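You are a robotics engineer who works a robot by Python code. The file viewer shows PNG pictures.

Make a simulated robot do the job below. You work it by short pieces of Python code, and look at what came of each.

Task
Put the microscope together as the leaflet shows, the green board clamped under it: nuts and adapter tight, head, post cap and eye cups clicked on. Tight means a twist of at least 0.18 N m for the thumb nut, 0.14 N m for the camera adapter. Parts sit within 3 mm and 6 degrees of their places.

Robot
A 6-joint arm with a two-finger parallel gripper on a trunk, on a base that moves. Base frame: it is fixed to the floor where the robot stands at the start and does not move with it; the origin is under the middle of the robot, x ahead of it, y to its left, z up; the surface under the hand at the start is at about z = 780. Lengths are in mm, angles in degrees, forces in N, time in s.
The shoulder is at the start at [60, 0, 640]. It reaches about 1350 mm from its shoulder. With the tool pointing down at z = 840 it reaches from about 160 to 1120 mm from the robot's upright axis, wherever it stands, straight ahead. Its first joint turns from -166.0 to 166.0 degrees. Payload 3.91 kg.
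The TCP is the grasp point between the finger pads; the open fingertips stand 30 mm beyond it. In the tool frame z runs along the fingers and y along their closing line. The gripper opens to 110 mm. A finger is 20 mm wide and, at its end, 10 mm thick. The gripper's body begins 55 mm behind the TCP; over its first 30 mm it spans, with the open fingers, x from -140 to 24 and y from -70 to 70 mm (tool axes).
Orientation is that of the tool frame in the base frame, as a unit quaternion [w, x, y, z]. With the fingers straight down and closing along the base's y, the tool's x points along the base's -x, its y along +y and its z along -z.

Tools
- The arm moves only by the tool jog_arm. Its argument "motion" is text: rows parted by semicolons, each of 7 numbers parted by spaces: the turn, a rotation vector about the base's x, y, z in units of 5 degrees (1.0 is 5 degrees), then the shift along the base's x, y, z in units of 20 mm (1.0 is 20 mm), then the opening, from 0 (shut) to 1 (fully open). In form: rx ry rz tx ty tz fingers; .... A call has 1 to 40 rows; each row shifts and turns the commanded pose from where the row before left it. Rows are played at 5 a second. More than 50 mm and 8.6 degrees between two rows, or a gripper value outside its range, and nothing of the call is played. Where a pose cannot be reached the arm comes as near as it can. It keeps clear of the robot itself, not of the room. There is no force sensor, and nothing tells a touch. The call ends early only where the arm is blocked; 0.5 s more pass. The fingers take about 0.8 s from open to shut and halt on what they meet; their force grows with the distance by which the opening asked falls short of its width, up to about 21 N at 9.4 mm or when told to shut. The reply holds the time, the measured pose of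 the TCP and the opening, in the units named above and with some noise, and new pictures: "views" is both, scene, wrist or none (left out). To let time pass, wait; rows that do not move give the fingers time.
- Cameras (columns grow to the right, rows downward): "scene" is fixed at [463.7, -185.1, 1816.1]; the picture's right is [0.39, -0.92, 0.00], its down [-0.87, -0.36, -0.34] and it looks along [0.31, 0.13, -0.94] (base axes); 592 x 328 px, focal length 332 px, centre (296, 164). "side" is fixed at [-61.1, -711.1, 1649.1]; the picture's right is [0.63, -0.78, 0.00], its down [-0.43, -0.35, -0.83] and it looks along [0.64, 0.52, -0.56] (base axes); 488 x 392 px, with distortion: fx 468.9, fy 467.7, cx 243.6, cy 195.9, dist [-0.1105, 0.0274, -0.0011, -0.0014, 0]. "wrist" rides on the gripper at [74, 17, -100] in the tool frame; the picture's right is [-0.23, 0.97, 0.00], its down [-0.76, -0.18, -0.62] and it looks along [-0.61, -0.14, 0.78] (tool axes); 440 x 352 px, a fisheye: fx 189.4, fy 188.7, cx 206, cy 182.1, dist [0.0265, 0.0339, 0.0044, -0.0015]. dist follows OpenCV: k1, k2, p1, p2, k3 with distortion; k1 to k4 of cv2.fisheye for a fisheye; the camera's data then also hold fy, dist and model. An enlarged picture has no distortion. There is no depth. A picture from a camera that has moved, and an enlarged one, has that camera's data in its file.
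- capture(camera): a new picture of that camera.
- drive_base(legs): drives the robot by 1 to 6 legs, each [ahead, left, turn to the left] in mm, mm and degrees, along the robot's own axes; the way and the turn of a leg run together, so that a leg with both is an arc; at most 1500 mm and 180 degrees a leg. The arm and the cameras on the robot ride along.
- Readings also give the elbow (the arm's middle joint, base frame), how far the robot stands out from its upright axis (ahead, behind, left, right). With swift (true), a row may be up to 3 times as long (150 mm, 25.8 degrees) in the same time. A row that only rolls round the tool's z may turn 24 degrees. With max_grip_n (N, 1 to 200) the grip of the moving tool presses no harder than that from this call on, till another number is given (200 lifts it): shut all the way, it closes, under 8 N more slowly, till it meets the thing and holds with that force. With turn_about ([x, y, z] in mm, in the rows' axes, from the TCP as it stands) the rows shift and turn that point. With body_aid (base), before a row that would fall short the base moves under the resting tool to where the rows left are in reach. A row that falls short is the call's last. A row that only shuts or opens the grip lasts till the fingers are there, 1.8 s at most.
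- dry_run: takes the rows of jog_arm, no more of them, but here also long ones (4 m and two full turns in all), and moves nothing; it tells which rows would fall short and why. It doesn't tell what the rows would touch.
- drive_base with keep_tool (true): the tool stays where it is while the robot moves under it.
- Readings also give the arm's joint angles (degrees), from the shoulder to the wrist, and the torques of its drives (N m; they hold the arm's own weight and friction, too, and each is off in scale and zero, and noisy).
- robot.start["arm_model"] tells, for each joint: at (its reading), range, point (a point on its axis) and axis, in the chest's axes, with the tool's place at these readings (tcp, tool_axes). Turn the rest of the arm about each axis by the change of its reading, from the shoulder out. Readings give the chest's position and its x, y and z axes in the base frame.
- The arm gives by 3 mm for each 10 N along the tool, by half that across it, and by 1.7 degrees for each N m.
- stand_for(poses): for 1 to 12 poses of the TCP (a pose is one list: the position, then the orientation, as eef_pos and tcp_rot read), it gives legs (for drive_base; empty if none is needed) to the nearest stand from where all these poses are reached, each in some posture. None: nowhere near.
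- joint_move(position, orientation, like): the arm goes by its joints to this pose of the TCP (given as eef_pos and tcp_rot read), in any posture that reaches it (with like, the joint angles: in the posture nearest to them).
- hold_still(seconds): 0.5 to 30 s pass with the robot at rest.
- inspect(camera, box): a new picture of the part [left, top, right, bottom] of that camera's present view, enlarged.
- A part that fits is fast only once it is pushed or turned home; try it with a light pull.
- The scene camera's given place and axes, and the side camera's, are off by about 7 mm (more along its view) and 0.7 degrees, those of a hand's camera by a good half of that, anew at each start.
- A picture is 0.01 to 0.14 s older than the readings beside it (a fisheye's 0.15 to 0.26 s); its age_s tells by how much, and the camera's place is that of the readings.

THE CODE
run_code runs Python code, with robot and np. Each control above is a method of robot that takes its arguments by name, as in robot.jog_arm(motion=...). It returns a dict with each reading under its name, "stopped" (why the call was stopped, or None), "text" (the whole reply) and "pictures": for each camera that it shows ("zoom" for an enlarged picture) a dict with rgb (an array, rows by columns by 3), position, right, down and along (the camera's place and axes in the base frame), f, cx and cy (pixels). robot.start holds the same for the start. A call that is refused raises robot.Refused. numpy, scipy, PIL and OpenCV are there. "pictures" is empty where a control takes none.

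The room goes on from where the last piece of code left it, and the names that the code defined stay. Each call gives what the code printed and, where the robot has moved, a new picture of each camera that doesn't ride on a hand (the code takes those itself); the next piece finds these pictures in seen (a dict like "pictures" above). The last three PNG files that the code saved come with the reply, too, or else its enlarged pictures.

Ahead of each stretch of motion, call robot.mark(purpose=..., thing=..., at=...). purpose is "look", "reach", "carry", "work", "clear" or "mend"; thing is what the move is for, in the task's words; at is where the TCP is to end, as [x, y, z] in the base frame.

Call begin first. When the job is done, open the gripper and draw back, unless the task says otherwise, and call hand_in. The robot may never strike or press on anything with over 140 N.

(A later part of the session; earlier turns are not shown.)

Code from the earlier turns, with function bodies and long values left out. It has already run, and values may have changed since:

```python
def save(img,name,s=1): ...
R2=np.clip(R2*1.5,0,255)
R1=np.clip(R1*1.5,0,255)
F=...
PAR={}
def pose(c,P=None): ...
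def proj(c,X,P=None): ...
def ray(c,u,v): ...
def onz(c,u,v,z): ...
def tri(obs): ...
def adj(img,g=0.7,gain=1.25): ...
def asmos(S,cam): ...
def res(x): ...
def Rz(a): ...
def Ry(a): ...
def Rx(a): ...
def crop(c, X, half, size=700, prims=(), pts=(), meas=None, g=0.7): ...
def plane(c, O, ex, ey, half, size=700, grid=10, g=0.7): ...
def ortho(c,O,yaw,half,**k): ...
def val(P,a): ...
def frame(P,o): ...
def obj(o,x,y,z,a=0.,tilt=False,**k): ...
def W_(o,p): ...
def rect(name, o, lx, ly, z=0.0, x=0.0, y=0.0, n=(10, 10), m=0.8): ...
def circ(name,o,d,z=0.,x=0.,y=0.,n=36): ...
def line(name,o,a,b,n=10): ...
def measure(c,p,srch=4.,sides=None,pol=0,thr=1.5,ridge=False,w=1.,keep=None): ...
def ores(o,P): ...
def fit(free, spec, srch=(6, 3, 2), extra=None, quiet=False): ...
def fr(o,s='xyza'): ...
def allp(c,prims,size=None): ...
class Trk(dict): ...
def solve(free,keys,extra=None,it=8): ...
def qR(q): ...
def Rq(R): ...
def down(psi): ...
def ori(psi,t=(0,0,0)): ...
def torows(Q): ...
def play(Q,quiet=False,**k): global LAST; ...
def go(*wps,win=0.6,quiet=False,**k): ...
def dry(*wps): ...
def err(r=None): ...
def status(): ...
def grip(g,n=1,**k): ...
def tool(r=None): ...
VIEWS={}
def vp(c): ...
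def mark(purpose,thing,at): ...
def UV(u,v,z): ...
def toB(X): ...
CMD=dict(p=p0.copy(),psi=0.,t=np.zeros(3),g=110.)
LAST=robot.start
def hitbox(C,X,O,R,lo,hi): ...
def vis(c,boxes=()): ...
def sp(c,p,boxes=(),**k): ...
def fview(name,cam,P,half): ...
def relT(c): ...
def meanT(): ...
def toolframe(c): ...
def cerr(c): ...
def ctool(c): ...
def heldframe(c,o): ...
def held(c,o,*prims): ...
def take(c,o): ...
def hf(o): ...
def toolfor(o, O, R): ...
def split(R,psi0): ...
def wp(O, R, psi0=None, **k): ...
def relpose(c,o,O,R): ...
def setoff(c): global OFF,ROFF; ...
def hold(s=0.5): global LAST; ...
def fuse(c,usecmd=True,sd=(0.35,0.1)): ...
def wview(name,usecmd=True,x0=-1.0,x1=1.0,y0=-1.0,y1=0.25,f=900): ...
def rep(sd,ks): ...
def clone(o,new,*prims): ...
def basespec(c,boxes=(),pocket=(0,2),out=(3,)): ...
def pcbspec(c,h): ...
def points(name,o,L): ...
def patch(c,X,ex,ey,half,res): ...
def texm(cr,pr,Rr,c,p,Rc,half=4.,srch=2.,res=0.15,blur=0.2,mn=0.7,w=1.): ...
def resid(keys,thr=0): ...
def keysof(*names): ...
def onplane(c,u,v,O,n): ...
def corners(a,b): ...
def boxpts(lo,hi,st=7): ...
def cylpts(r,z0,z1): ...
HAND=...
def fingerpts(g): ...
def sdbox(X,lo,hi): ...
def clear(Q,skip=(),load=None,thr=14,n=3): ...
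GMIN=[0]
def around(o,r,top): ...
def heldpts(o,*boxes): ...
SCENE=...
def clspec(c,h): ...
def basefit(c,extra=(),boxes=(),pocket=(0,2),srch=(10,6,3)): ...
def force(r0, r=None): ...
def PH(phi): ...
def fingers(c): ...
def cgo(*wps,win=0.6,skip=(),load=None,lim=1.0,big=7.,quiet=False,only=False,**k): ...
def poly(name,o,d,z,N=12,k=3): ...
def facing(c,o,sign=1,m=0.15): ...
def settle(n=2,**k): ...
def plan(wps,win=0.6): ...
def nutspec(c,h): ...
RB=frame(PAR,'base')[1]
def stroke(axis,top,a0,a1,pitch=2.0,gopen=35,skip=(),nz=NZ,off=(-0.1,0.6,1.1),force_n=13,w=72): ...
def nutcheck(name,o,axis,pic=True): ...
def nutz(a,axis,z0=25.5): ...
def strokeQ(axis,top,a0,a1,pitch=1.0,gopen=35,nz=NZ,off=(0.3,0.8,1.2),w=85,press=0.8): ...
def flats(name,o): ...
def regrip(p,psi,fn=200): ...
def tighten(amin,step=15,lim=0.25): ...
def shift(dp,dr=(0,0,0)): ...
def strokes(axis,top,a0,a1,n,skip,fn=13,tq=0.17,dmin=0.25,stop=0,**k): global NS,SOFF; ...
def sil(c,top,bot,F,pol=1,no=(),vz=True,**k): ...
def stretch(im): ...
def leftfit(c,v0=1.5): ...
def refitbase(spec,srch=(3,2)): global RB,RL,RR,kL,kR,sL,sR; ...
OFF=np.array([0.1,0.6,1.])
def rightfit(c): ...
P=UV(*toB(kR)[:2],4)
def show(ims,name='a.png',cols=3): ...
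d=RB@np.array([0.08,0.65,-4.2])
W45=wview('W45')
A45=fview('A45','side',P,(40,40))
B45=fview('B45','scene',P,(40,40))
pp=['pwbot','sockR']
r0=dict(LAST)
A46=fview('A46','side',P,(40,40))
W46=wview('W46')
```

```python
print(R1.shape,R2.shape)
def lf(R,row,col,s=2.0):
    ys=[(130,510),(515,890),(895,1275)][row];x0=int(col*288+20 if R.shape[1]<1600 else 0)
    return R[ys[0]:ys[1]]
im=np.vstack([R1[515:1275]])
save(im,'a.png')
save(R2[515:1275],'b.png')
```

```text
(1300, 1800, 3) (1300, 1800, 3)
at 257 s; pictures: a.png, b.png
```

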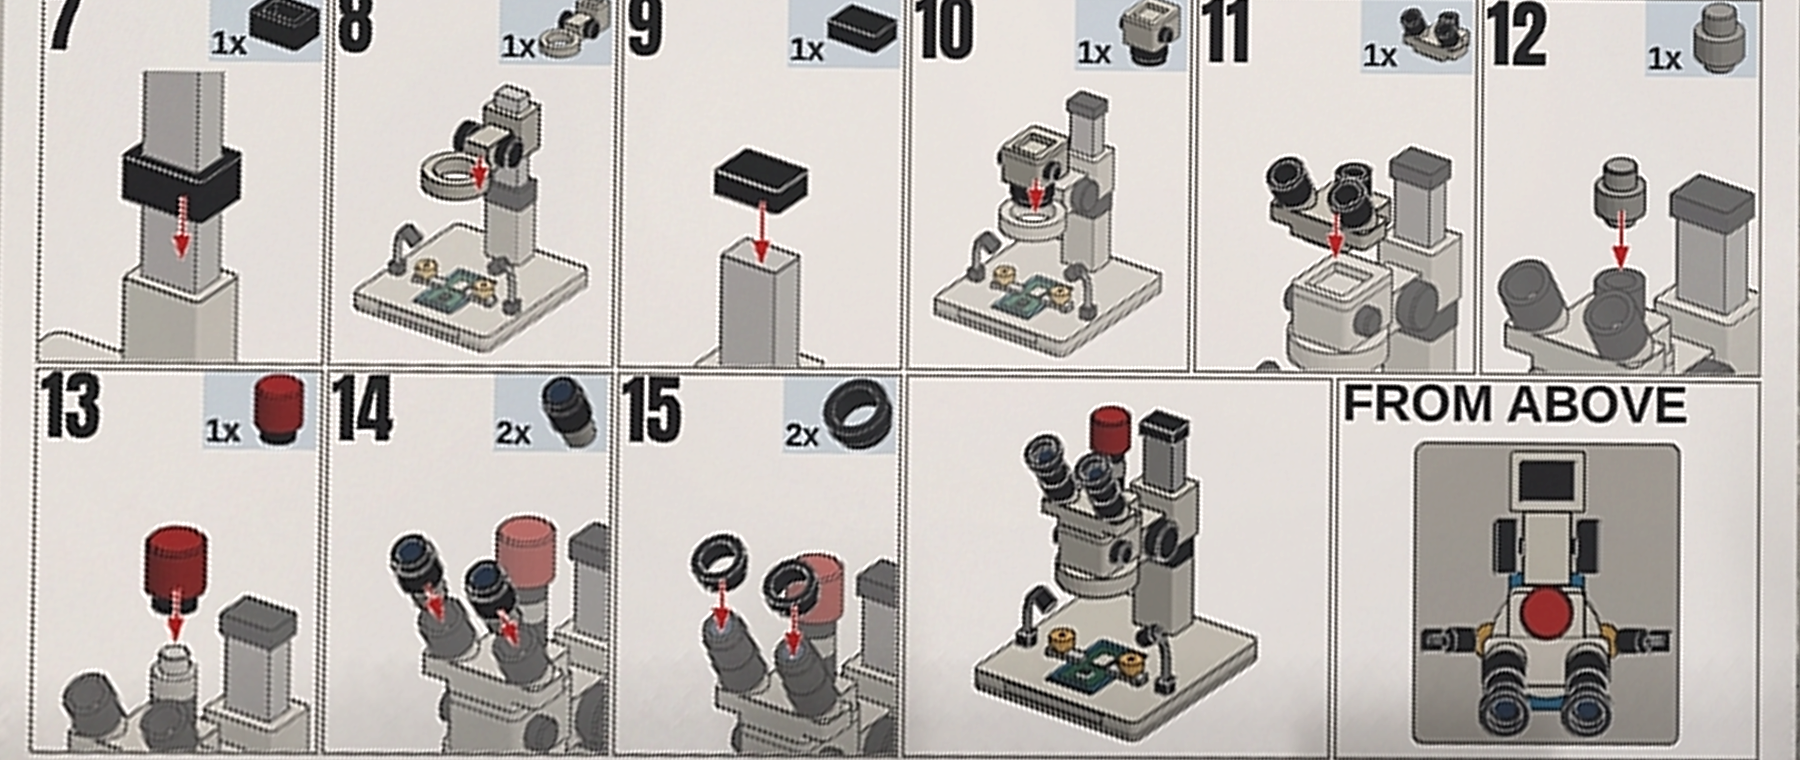

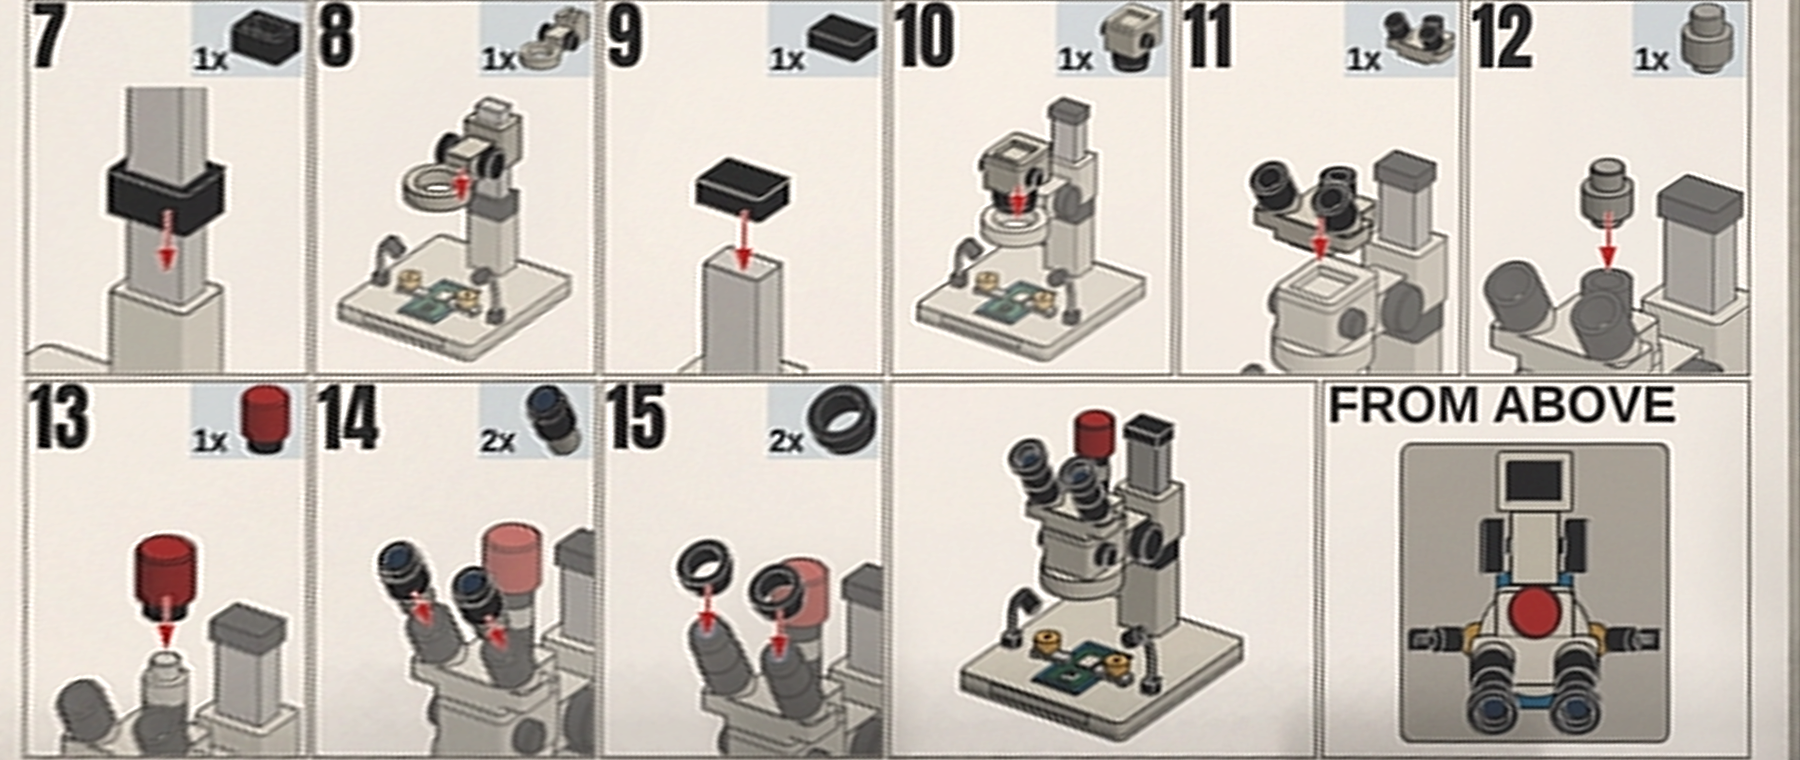

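```python
for k_,v in SCENE.items(): print(k_,v)
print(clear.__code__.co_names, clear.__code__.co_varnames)
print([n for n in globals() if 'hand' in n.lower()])
for n,c in VIEWS.items():
    if c['cam']!='wrist' and 'tool' in c:
        p,R=c['tool'][:2] if isinstance(c['tool'],(tuple,list)) else (None,None)
        R=np.array(R)
        print(n,c['cam'],c['rgb'].shape[:2],toB(p).round(0), round(np.degrees(np.arctan2(*(RB.T@(-R[:,0]))[[1,0]]))) if R.shape==(3,3) else R.shape)
print({k_:round(v,2) for k_,v in PAR.items() if k_.split('.')[0] in('col','cap','arm','body','post')})
```

```text
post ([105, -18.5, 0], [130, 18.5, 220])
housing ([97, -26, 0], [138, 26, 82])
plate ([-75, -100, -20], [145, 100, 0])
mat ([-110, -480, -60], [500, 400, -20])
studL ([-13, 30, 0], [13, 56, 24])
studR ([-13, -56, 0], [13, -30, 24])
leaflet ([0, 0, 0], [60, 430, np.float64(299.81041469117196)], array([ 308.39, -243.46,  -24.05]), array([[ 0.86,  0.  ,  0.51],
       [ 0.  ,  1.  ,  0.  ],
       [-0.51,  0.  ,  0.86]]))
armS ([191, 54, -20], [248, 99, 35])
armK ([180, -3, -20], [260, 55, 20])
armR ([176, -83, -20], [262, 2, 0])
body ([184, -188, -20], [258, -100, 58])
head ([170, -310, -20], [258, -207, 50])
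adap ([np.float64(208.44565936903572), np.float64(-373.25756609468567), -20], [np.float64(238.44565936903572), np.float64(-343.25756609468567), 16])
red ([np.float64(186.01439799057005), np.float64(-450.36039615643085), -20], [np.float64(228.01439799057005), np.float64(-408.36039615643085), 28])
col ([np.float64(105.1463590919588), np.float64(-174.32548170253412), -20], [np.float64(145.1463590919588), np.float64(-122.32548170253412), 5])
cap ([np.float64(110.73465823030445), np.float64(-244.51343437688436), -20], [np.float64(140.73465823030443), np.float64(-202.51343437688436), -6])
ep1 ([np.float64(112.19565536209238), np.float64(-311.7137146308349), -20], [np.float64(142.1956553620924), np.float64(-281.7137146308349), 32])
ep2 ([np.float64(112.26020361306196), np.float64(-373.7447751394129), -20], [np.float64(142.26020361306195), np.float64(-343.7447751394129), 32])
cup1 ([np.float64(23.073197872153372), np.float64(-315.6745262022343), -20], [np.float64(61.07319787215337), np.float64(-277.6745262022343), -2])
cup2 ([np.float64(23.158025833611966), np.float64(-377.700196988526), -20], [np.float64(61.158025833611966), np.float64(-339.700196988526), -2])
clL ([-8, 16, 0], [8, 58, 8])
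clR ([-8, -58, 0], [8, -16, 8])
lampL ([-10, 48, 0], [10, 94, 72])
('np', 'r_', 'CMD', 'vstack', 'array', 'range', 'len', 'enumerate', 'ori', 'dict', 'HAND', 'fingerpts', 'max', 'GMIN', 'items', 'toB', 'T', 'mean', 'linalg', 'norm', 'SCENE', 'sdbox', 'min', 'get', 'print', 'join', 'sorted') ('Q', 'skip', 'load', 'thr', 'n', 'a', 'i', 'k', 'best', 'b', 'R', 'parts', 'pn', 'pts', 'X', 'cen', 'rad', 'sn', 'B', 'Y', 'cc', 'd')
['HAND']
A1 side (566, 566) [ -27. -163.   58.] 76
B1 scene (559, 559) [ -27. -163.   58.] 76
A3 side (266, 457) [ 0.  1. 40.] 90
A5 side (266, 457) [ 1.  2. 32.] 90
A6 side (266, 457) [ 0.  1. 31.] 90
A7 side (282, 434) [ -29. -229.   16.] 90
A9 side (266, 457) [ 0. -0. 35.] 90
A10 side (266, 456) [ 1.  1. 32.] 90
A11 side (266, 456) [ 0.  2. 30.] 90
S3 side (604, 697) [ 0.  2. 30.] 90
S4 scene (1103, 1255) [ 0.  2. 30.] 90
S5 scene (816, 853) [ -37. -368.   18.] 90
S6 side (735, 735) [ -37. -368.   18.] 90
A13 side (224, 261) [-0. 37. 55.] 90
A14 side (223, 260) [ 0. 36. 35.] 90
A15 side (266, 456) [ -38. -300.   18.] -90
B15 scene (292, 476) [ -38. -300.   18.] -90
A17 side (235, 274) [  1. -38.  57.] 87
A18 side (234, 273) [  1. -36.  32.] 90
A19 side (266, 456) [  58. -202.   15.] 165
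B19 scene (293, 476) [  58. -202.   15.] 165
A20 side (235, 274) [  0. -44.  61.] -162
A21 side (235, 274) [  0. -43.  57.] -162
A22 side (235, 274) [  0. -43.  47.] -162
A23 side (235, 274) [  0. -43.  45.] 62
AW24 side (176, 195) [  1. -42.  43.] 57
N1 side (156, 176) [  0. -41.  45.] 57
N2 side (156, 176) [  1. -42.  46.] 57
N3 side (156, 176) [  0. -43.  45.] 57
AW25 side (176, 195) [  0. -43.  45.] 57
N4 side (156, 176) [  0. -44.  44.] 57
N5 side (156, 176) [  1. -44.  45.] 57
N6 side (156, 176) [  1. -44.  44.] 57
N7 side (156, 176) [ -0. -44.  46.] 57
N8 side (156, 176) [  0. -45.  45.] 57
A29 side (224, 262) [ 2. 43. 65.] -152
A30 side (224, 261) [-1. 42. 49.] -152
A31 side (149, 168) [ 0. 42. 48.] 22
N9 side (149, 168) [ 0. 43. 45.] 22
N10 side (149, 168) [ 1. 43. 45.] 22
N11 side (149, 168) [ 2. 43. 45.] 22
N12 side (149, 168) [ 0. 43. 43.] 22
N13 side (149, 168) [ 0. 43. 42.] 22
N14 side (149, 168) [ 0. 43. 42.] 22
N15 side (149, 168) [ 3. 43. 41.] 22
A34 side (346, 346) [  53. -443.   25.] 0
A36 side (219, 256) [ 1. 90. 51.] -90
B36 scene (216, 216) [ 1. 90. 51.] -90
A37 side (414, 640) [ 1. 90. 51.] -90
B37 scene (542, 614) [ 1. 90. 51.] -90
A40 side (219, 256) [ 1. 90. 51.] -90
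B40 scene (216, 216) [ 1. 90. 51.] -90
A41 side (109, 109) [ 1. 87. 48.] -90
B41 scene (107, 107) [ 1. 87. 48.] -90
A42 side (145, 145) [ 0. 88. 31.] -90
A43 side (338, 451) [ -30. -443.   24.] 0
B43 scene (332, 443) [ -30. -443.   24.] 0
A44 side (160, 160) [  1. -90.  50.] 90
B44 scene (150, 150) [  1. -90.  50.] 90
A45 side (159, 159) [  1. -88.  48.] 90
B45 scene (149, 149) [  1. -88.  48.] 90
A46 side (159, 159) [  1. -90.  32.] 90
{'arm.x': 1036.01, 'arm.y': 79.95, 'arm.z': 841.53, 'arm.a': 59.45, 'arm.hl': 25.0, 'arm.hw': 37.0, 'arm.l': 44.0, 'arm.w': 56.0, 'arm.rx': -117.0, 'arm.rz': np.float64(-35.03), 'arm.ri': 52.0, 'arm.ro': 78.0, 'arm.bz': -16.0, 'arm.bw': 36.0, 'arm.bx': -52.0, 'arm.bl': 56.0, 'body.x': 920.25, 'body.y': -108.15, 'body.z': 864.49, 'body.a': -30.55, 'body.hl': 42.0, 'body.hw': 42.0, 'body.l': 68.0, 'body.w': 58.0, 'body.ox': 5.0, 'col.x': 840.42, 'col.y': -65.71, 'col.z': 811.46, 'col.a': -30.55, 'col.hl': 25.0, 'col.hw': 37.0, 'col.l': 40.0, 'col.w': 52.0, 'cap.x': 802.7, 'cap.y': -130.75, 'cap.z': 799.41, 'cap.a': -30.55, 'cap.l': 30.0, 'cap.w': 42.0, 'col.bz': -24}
at 257 s; pictures: none, as the robot has not moved
```

```python
for k_,v in HAND.items(): v=np.array(v);print(k_,v.shape,v.min(0),v.max(0))
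A47=fview('A47','side',UV(50,-60,110),(170,150));B47=fview('B47','scene',UV(50,-80,100),(170,150))
def handw(c):
    p,R=c['tool'][:2];return [p+np.array(v)@np.array(R).T for v in HAND.values()]
def boxw(lo,hi):
    return np.array([UV(x,y,z) for x in(lo[0],hi[0]) for y in(lo[1],hi[1]) for z in(lo[2],hi[2])])
show([crop(A47,UV(50,-60,110),150,size=950,pts=np.vstack([boxw(*SCENE['housing']),boxw(*SCENE['post'])])),crop(B47,UV(30,-90,110),140,size=950)],'a.png',2)
show([crop(VIEWS['S2'],VIEWS['S2'].get('tool',[UV(0,0,200)])[0],200,size=900)],'b.png',1)
```

```text
copper (936, 3) [-140.  -47. -142.] [-30.  47. -55.]
camera (362, 3) [  35.    0. -135.] [101.2   36.27 -91.27]
body (714, 3) [ -24.  -70. -105.] [ 24.  70. -55.]
wrist (720, 3) [ -61.8   -61.95 -260.  ] [  62.     61.95 -105.  ]
at 257 s; pictures: a.png, b.png
```

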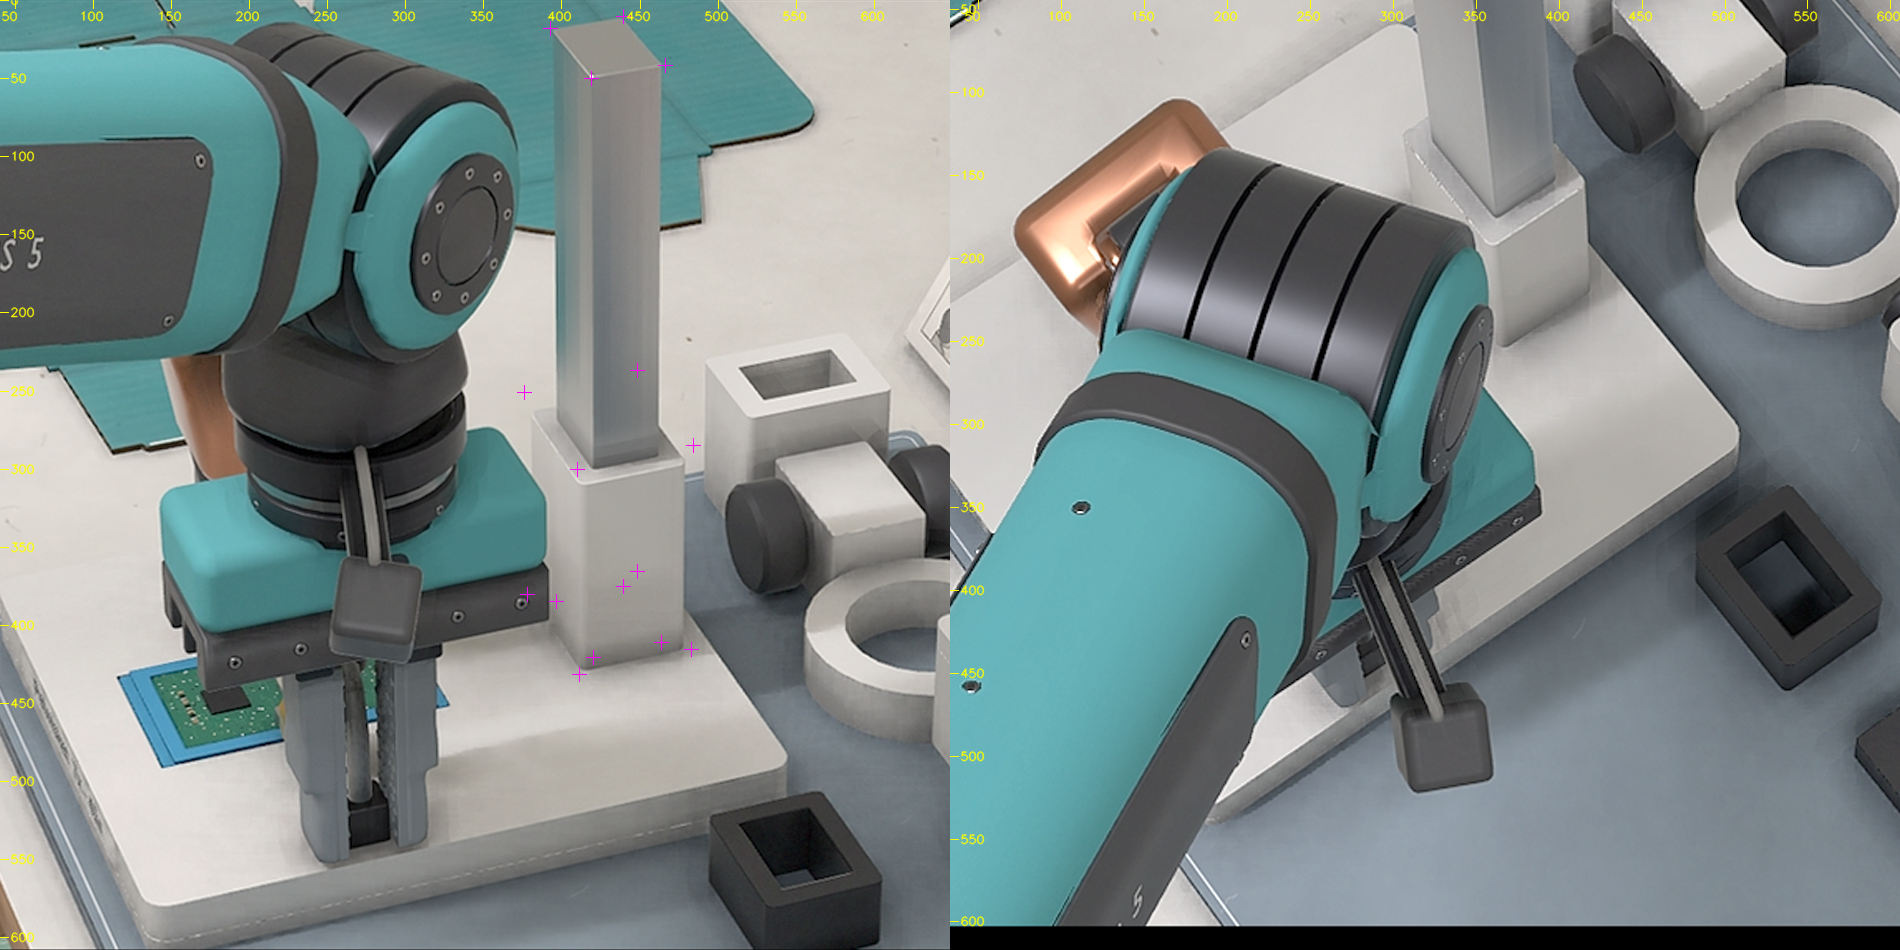

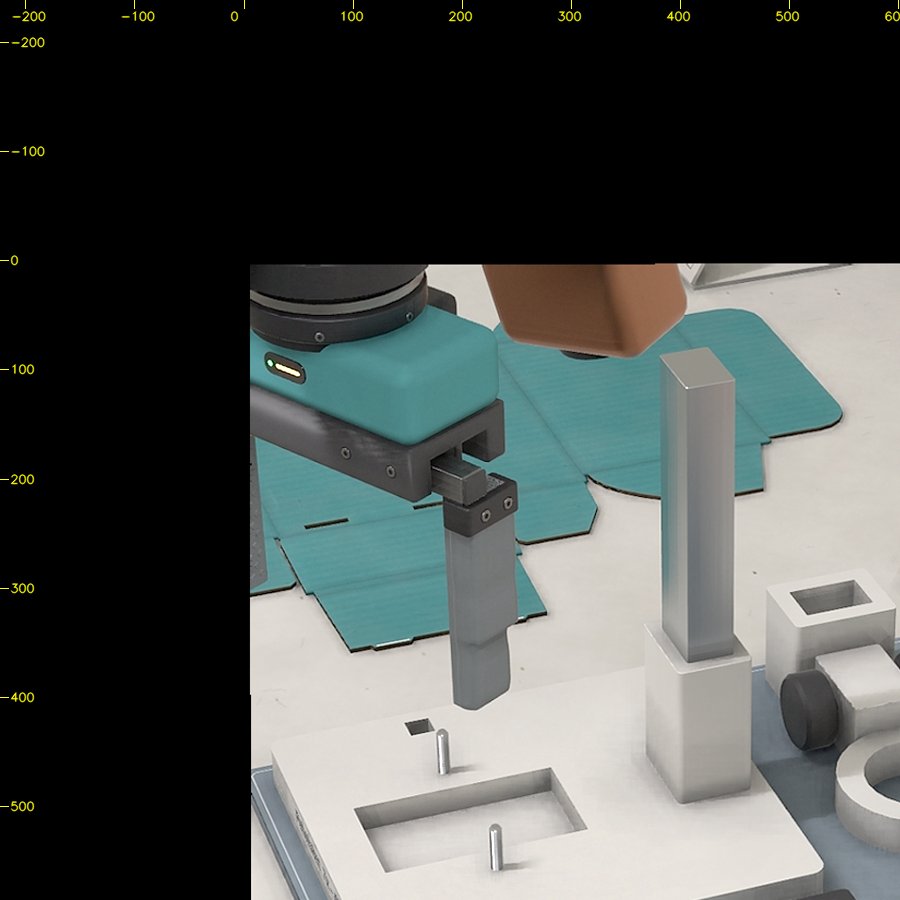

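```python
print({k_:round(v,2) for k_,v in PAR.items() if k_.startswith('post') or k_.startswith('base')})
for z in (72,74,76,78,80): print(z,proj(A47,UV(117.1-11.9,-18.1,z)).round(1),proj(A47,UV(129,-18.1,z)).round(1),proj(B47,UV(117.1-11.9,-18.1,z)).round(1))
C=UV(125,-148,0)
A48=fview('A48','side',UV(125,-180,0),(80,70));B48=fview('B48','scene',UV(125,-180,0),(80,80))
cp=['colhole','coltop','colbot','captop']
show([crop(A48,UV(125,-180,-5),65,size=900,prims=cp),crop(B48,UV(125,-180,-5),65,size=900,prims=cp)],'a.png',2)
```

```text
{'base.x': 807.42, 'base.y': 125.33, 'base.z': 806.98, 'base.a': -30.51, 'base.pl': 100.37, 'base.pw': 56.62, 'base.sv': 86.03, 'base.ss': 12.47, 'base.l': 220.15, 'base.w': 200.14, 'base.ox': 35.04, 'base.ptz': 219.7, 'base.ptx': 117.09, 'base.pa': 23.75, 'base.pb': 36.24, 'base.fz': -14.06, 'base.tv': 43.02, 'base.tz': 23.84, 'base.td': 3.86}
72 [[419.9 305.8]] [[462.7 297.1]] [[362.5 179.4]]
74 [[419.9 302.5]] [[462.7 293.8]] [[362.3 177.6]]
76 [[419.8 299.2]] [[462.7 290.6]] [[362.1 175.8]]
78 [[419.8 295.9]] [[462.7 287.3]] [[362. 174.]]
80 [[419.8 292.6]] [[462.7 284. ]] [[361.8 172.2]]
at 257 s; pictures: a.png
```

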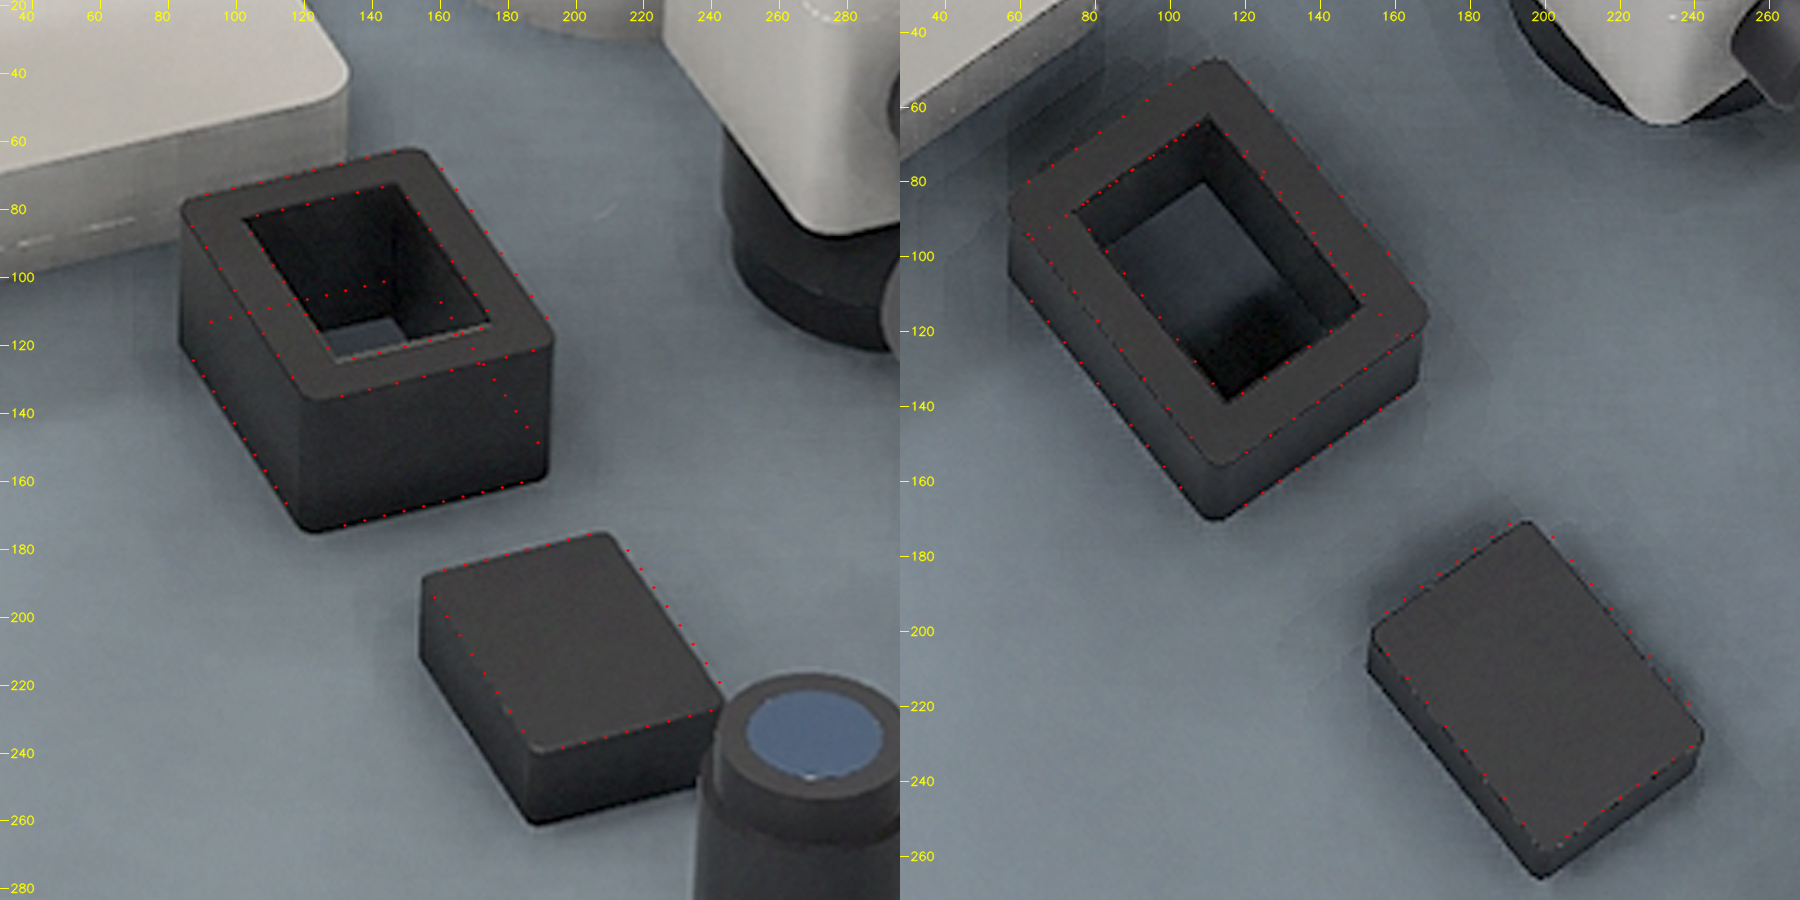

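```python
PAR['cap.bz']=-13.
rect('capbot','cap','cap.l','cap.w',z='cap.bz',n=(8,8),m=0.75)
def D(c,p,**k): return (c,p,k)
S=[]
for c in (A48,B48):
    S+=[D(c,'colhole',sides=[0,3],pol=1,thr=2),D(c,'coltop',sides=[0,3],pol=1,thr=3),D(c,'colbot',sides=[1,2],pol=1,thr=3)]
S+=[D(B48,'colhole',sides=[0,1,2,3],pol=1,thr=2)]
S=[s for s in S if not(s[0] is B48 and s[1]=='colhole' and len(s[2]['sides'])==2)]
S+=[D(A48,'coltop',sides=[1,2],pol=-1,thr=1)]
k=fit(fr('col')+['col.hl','col.hw','col.l','col.w','col.bz'],S,srch=(3,2,2))
print(toB(W_('col',(0,0,0))))
S=[]
for c in (A48,B48):
    S+=[D(c,'captop',sides=[0,3],pol=1,thr=3),D(c,'capbot',sides=[1,2],pol=1,thr=3),D(c,'captop',sides=[1,2],pol=-1,thr=1)]
clone('cap','capx')if 0 else None
rect('captop2','cap','cap.l','cap.w',n=(8,8),m=0.75)
S=[(c,'captop2' if (p=='captop' and kk['pol']==-1) else p,kk) for c,p,kk in S]
k2=fit(fr('cap')+['cap.l','cap.w','cap.bz'],S,srch=(3,2,2))
print(toB(W_('cap',(0,0,0))))
cp=['colhole','coltop','colbot','captop','capbot']
show([crop(A48,UV(125,-180,-5),65,size=900,prims=cp,meas=k+k2),crop(B48,UV(125,-180,-5),65,size=900,prims=cp,meas=k+k2)],'a.png',2)
```

```text
col.x=839.86(0.14)  col.y=-65.53(0.10)  col.z=812.61(0.23)  col.a=-30.72(0.23)  col.hl=25.12(0.19)  col.hw=37.30(0.22)  col.l=39.78(0.17)  col.w=53.37(0.34)  col.bz=-25.49(0.30)
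   res A48/colhole:14:0.18 A48/coltop:9:0.07 A48/colbot:10:0.04 B48/coltop:9:0.28 B48/colbot:17:0.06 B48/colhole:28:0.12 A48/coltop:9:0.07
[ 124.86 -147.95    5.63]
cap.x=801.15(0.17)  cap.y=-132.56(0.09)  cap.z=799.08(0.33)  cap.a=-30.64(0.30)  cap.l=29.93(0.15)  cap.w=43.93(0.19)  cap.bz=-13.87(0.35)
   res A48/captop:9:0.09 A48/capbot:8:0.15 A48/captop2:9:0.28 B48/captop:16:0.08 B48/capbot:8:0.39 B48/captop2:16:0.23
[ 125.54 -225.36   -7.9 ]
at 257 s; pictures: a.png
```

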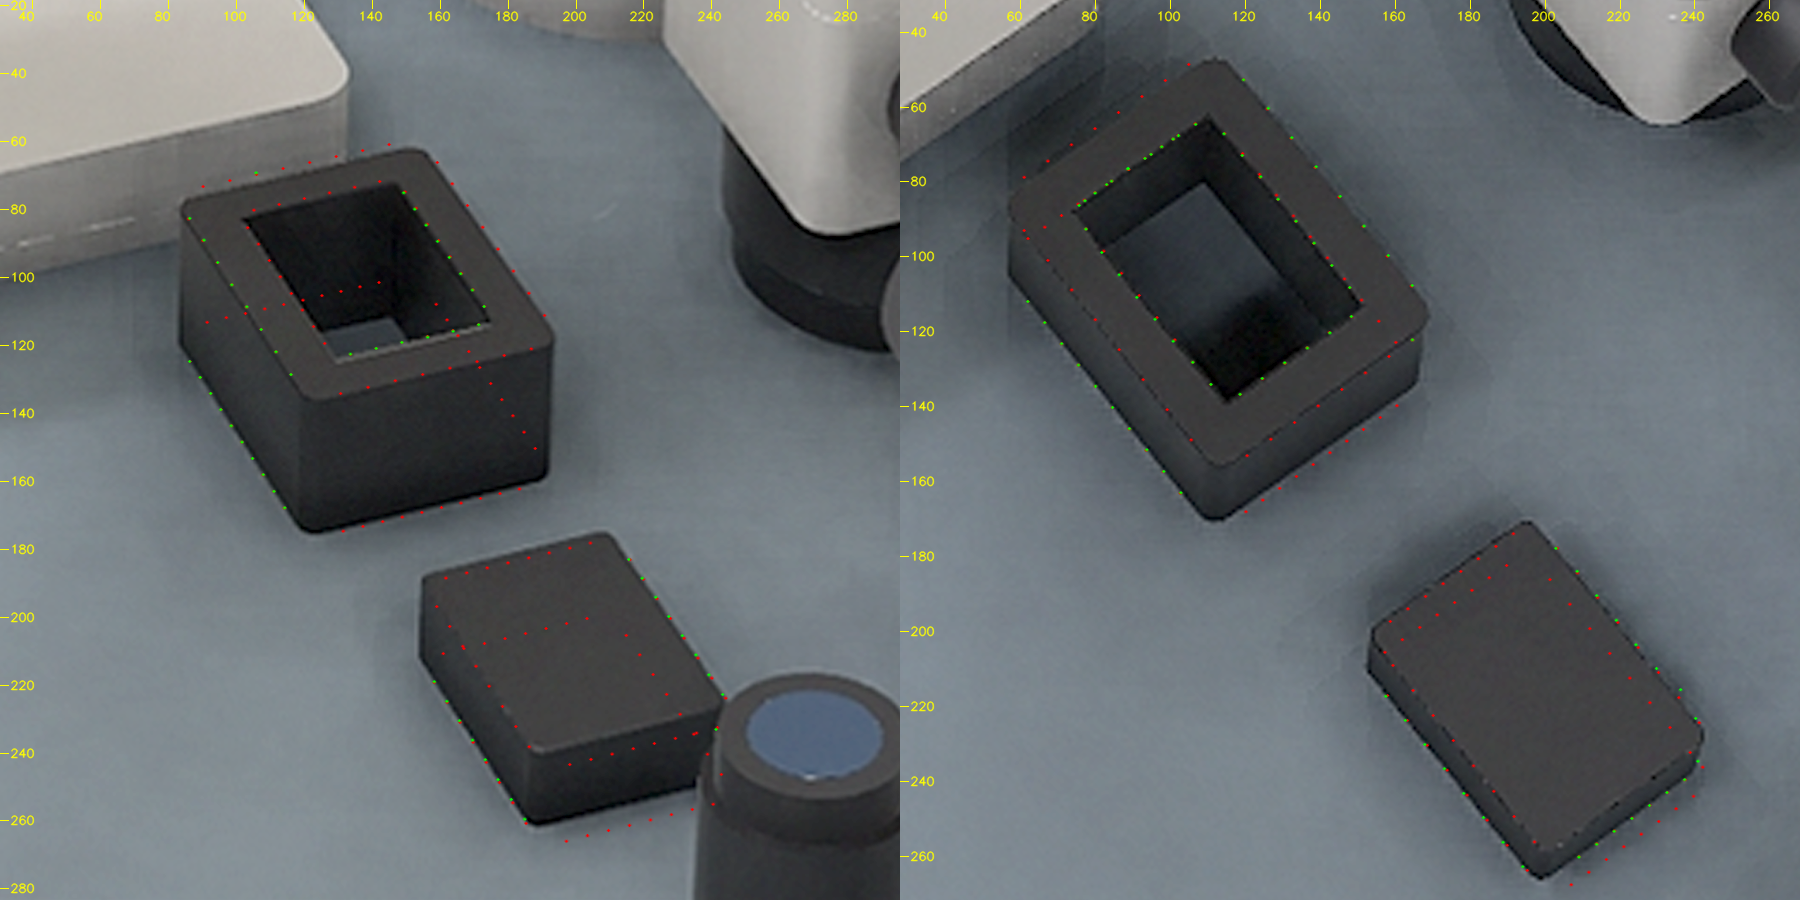

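```python
PAR.update({'col.z':811.6,'col.w':52.,'col.bz':-24.5,'cap.w':42.,'cap.y':-131.2,'cap.x':802.,'cap.bz':-13.})
rect('coltop2','col','col.l','col.w',n=(8,8),m=0.75)
S=[]
for c in (A48,B48):
    S+=[D(c,'colhole',sides=[0,1] if c is A48 else [0,1,2,3],pol=1,thr=2),D(c,'coltop',sides=[0,1],pol=1,thr=3),D(c,'colbot',sides=[2,3],pol=1,thr=3)]
S+=[D(A48,'coltop2',sides=[2,3],pol=-1,thr=1)]
k=fit(fr('col')+['col.hl','col.hw','col.l','col.w','col.bz'],S,srch=(3,2,2))
print(toB(W_('col',(0,0,0))))
S=[]
for c in (A48,B48):
    S+=[D(c,'captop',sides=[0,1],pol=1,thr=3),D(c,'capbot',sides=[2,3],pol=1,thr=3)]
S+=[D(A48,'captop2',sides=[2,3],pol=-1,thr=1)]
k2=fit(fr('cap')+['cap.l','cap.w','cap.bz'],S,srch=(3,2,2))
print(toB(W_('cap',(0,0,0))))
show([crop(A48,UV(125,-180,-5),65,size=800,prims=cp,meas=k+k2),crop(B48,UV(125,-180,-5),65,size=800,prims=cp,meas=k+k2)],'a.png',2)
```

```text
col.x=840.20(0.11)  col.y=-65.47(0.09)  col.z=811.67(0.14)  col.a=-30.52(0.22)  col.hl=25.30(0.18)  col.hw=37.29(0.22)  col.l=39.85(0.14)  col.w=51.98(0.21)  col.bz=-25.01(0.18)
   res A48/colhole:14:0.09 A48/coltop:16:0.06 A48/colbot:20:0.04 B48/colhole:28:0.19 B48/coltop:9:0.20 B48/colbot:20:0.10 A48/coltop2:16:0.26
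[ 125.12 -147.73    4.69]
cap.x=801.60(0.13)  cap.y=-130.88(0.09)  cap.z=800.05(0.16)  cap.a=-30.60(0.30)  cap.l=30.05(0.15)  cap.w=42.29(0.16)  cap.bz=-13.51(0.20)
   res A48/captop:16:0.17 A48/capbot:16:0.09 B48/captop:16:0.23 B48/capbot:16:0.10 A48/captop2:16:0.19
[ 125.07 -223.68   -6.94]
at 257 s; pictures: a.png
```

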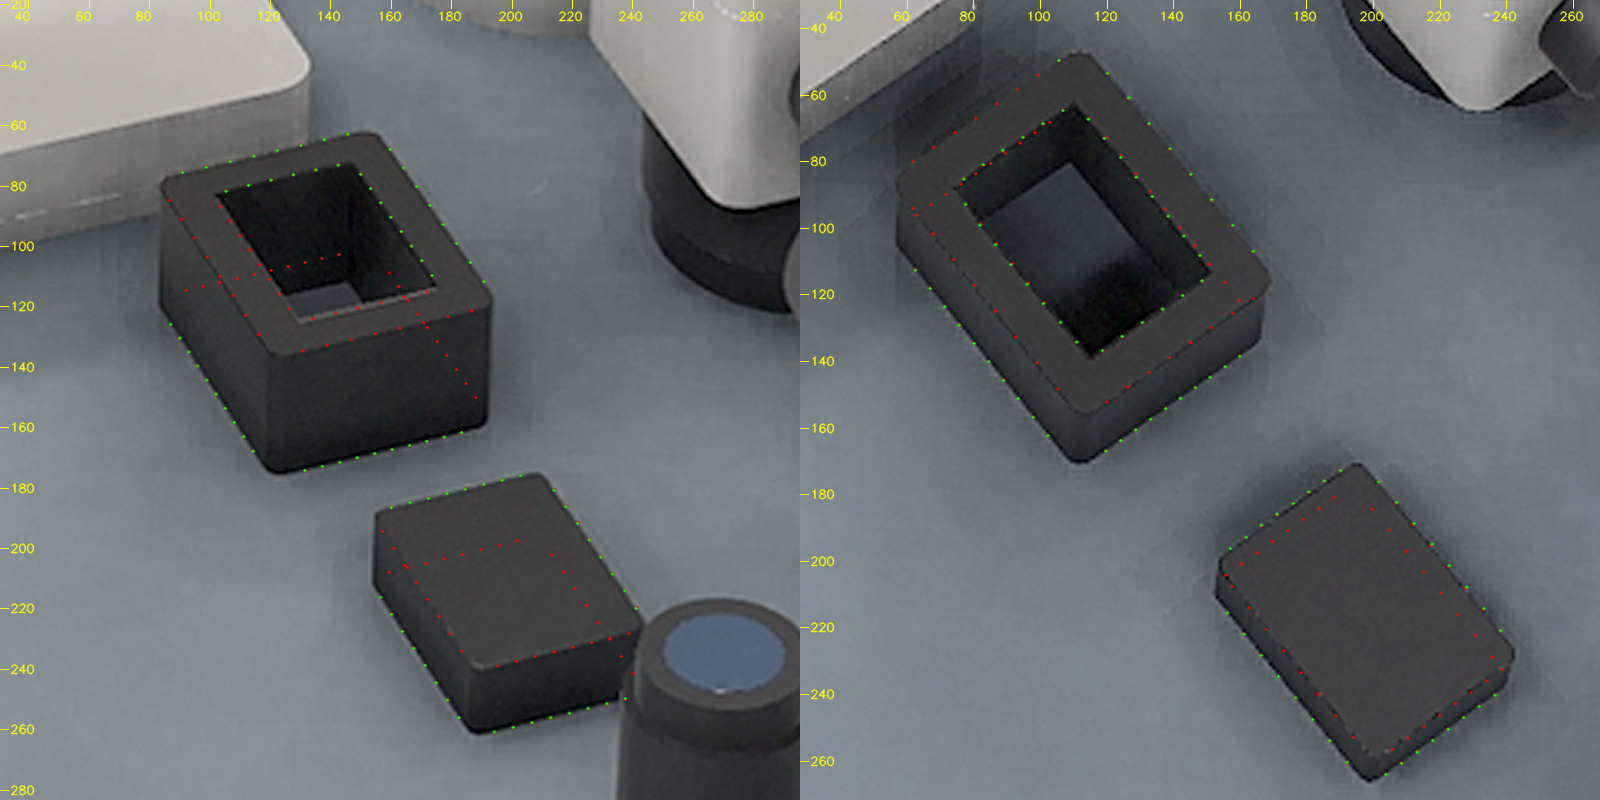

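```python
SCENE['housing']=([99,-23,0],[136,23,77]);SCENE['lampR']=([-10,-94,0],[10,-48,72]);GMIN[0]=0
SCENE['col']=([105,-174,-20],[145,-121.7,5]);SCENE['cap']=([110,-245,-20],[140,-202.5,-7])
U_,V_=RB[:,0],RB[:,1];Z_=np.array([0,0,1.])
TH=24.;tl=-TH*V_
Rt=ori(PH(180),tl);print(RB.T@Rt[:,2],RB.T@Rt[:,0])
Oc=W_('col',(0,0,0));tips=Oc-11*U_-14*Z_;Gc=tips-30.9*Rt[:,2];print(toB(Gc))
p0=CMD['p'].copy()
path=[dict(g=36,T=0.4),dict(p=p0+[0,0,88],v=130),dict(p=Gc+[0,0,62]-OFF,psi=PH(180),t=tl,g=68,v=160),dict(p=Gc-OFF,v=70,s=1)]
Q=cgo(*path,skip=['lampR'],only=True);print(len(Q))
print(dry(*path))
SCENE['lampRs']=([-5,-91,14],[5,-81,60]);SCENE['lampRb']=([-8,-94,0],[8,-78,14])
Q=cgo(*path,skip=['lampR'],only=True)
del SCENE['lampRs'],SCENE['lampRb']
```

```text
[ 0.41 -0.   -0.91] [ 0.91 -0.    0.41]
[ 101.55 -147.73   18.92]
clearance (25 rows): fingers-plate 1.0@2.0, fingers-col 7.4@24.7, fingers-mat 7.9@25.0, fingers-cap 10.2@24.7, copper-plate 12.8@25.0
25
every row is in reach
None
clearance (25 rows): fingers-lampRb -5.3@1.0, fingers-lampRs -2.8@1.0, fingers-plate 1.0@2.0, fingers-col 7.4@24.7, fingers-mat 7.9@25.0, fingers-cap 10.2@24.7, copper-lampRs 10.3@22.3, copper-plate 12.8@25.0
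at 257 s; pictures: scene, side
```

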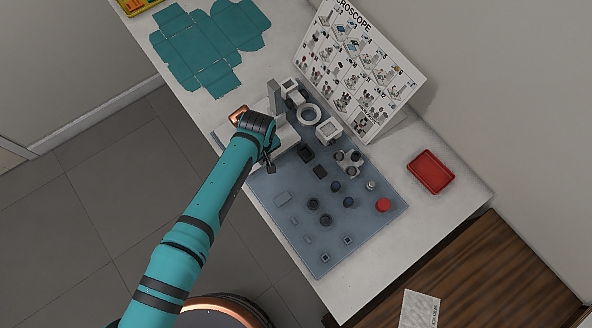

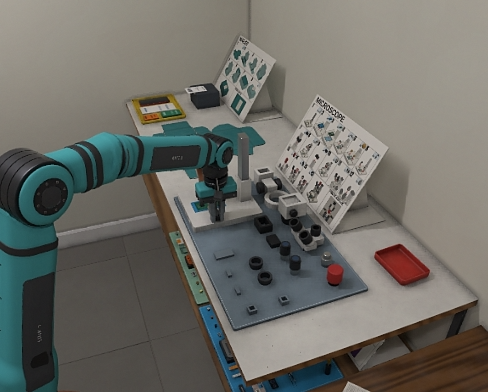

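```python
mark('clear','second lamp',p0+[0,0,88])
cgo(dict(g=36,T=0.4),dict(p=p0+[0,0,88],v=130),skip=['lampR'],lim=0.5)
mark('reach','black collar',Gc)
cgo(dict(p=Gc+[0,0,70]-OFF,psi=PH(180),t=tl,g=68,v=160),dict(p=Gc-OFF,v=70,s=1),big=5)
hold(0.5)
W49=wview('W49');A49=fview('A49','side',UV(50,-100,70),(190,150))
show([crop(W49,Oc,50,size=800,prims=['colhole','coltop']),crop(A49,UV(50,-100,60),150,size=1000)],'a.png',2)
```

```text
clearance (9 rows): fingers-plate 1.0@2.0
t=258.9 pos=[762.0, 47.9, 924.7] psi=59.5 err=[-0.48 -0.79  0.22] rot=[0.25 0.22 0.1 ] gap=35.1 tq=[-0.69, -37.01, -0.8, -18.32, 0.3, 0.16, -0.07] j=[-3.8, 10.8, 0.0, 92.4, 0.3, 76.7, -55.8]
clearance (20 rows): fingers-plate 4.3@20.0, copper-lampR 7.3@15.7, fingers-col 7.4@19.7, fingers-mat 7.9@20.0, fingers-lampR 10.1@4.0, fingers-cap 10.2@19.7, copper-plate 12.8@20.0
t=263.2 pos=[818.9, -54.6, 826.6] psi=149.5 err=[-0.9 -0.5  1.7] rot=[0.12 0.16 0.06] gap=67.2 tq=[-0.77, -37.97, -1.14, -17.09, -0.04, -0.2, -0.04] j=[1.1, 12.1, 0.0, 103.3, -16.4, 44.4, -140.9]
at 264 s; pictures: scene, side, a.png
```

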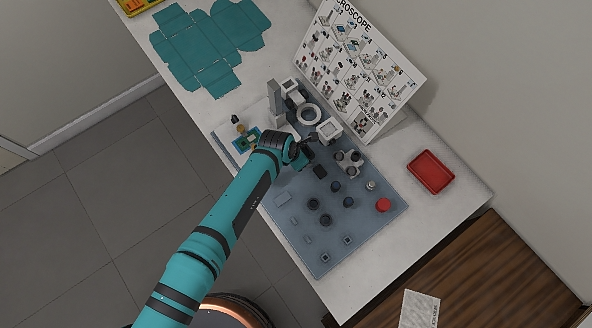

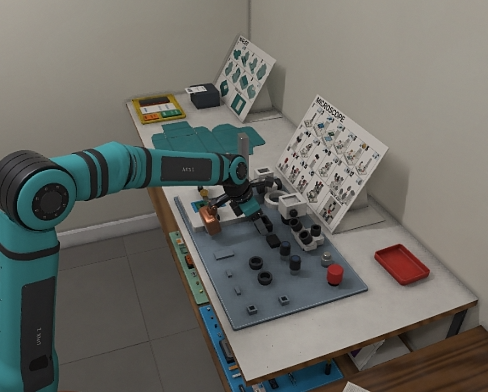

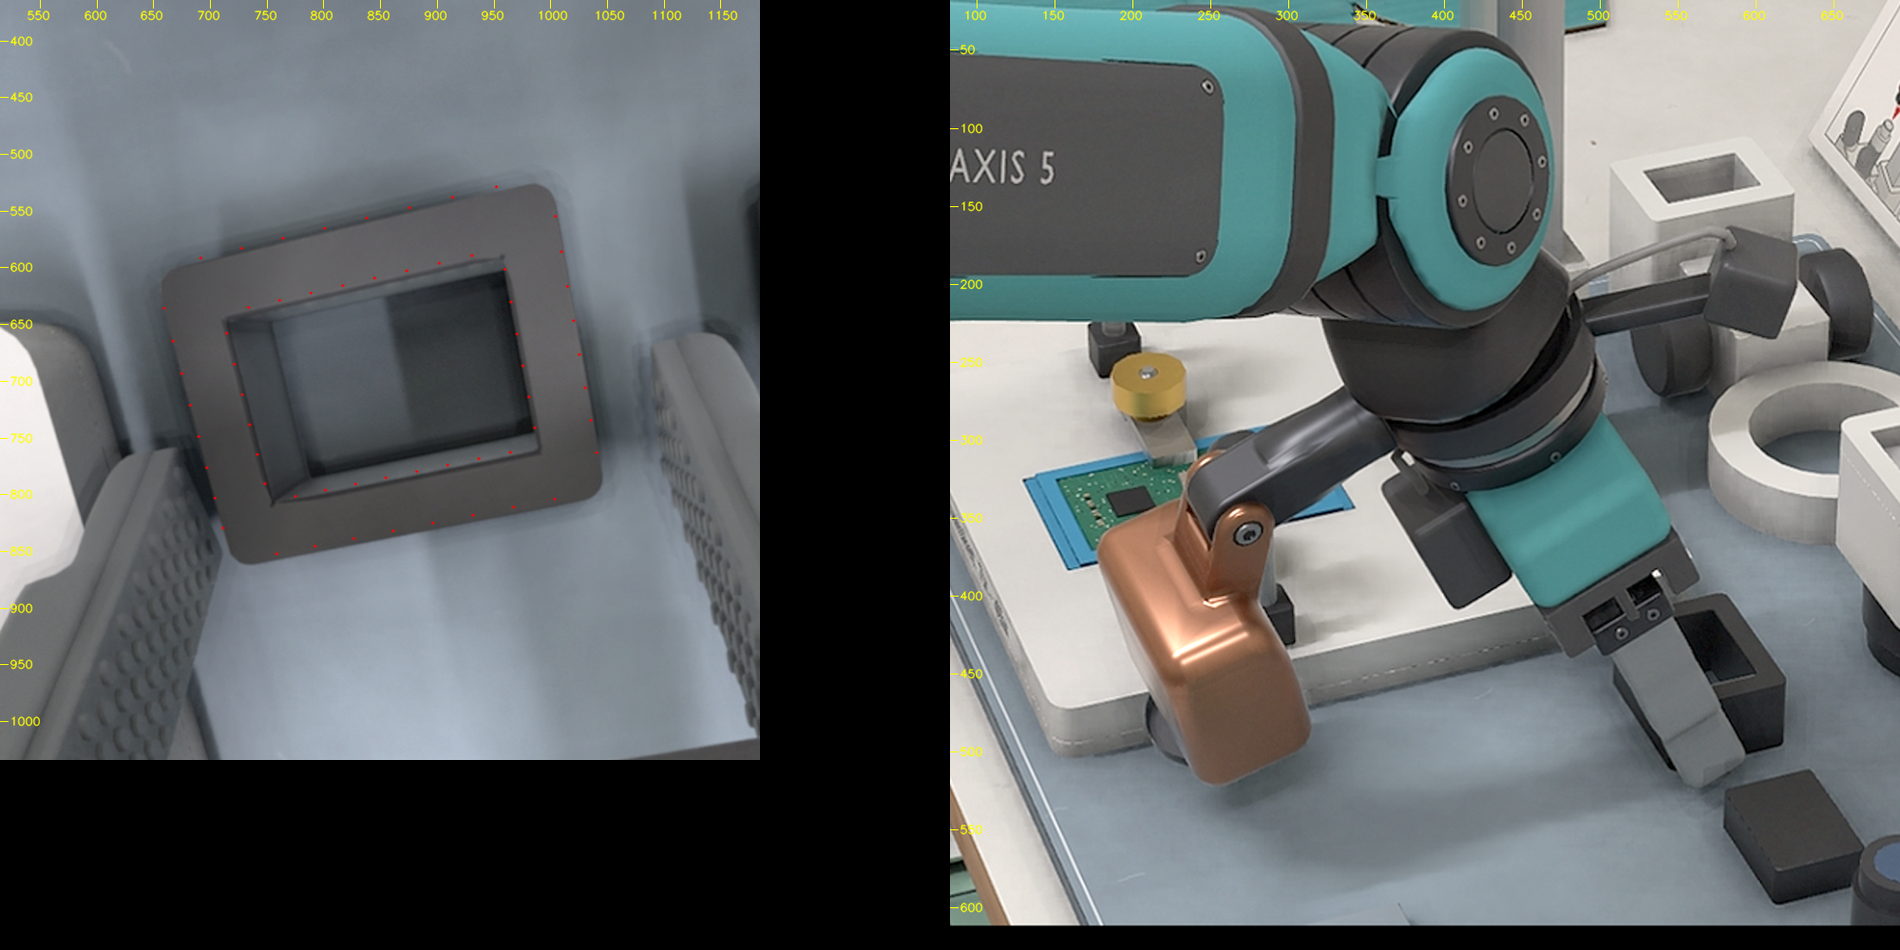

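```python
fuse(W49,sd=(1.,0.15))
rect('colhb','col','col.hl','col.hw',z='col.bz',n=(8,8),m=0.7)
S=[D(W49,'coltop2',sides=[0,1,2,3],pol=1,thr=3),D(W49,'colhole',sides=[1,3],pol=1,thr=2),D(A48,'coltop',sides=[0,1],pol=1,thr=3),D(A48,'colbot',sides=[2,3],pol=1,thr=3),D(B48,'colbot',sides=[2,3],pol=1,thr=3),D(B48,'colhole',pol=1,thr=2)]
k=fit(vp(W49)+fr('col')+['col.hl','col.hw','col.l','col.w'],S,srch=(8,4,2),quiet=True);resid(k);print(cerr(W49));print({k_:round(v,2) for k_,v in PAR.items() if k_.startswith('col.')})
take(W49,'col');print({k_:round(v,2) for k_,v in PAR.items() if k_.startswith('colH.')})
grip(0,2);hold(0.4)
W50=wview('W50');h50=held(W50,'col','coltop2','colhole','colhb')
show([crop(W49,Oc,45,size=800,prims=['colhole','coltop2','colhb'],meas=k),crop(W50,Oc,45,size=800,prims=h50)],'a.png',2)
```

```text
A48/colbot:20:0.15 A48/coltop:16:0.22 B48/colbot:20:0.08 B48/colhole:28:0.32 W49/colhole:12:0.12 W49/coltop2:17:0.15
(array([-0.68, -0.63, -0.94]), array([0.08, 0.11, 0.08]))
{'col.x': 840.15, 'col.y': -65.46, 'col.z': 811.74, 'col.a': -30.64, 'col.hl': 25.36, 'col.hw': 36.75, 'col.l': 40.08, 'col.w': 52.1, 'col.bz': -25.01}
{'colH.x': -16.61, 'colH.y': -1.39, 'colH.z': -20.71, 'colH.a': 179.77, 'colH.p': np.float64(23.86), 'colH.r': np.float64(-0.11)}
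t=264.4 pos=[818.5, -54.5, 826.7] psi=149.5 err=[-1.3 -0.4  1.8] rot=[0.12 0.16 0.06] gap=51.6 tq=[0.39, -37.62, -0.81, -16.51, 0.05, 0.01, -0.07] j=[1.1, 12.1, 0.0, 103.4, -16.3, 44.3, -141.0]
Traceback (most recent call last):
  File "code104", line 6, in <module>
    grip(0,2);hold(0.4)
              ~~~~^^^^^
Refused: 0.4 is not a number from 0.5 to 30
at 264 s; pictures: scene, side
```

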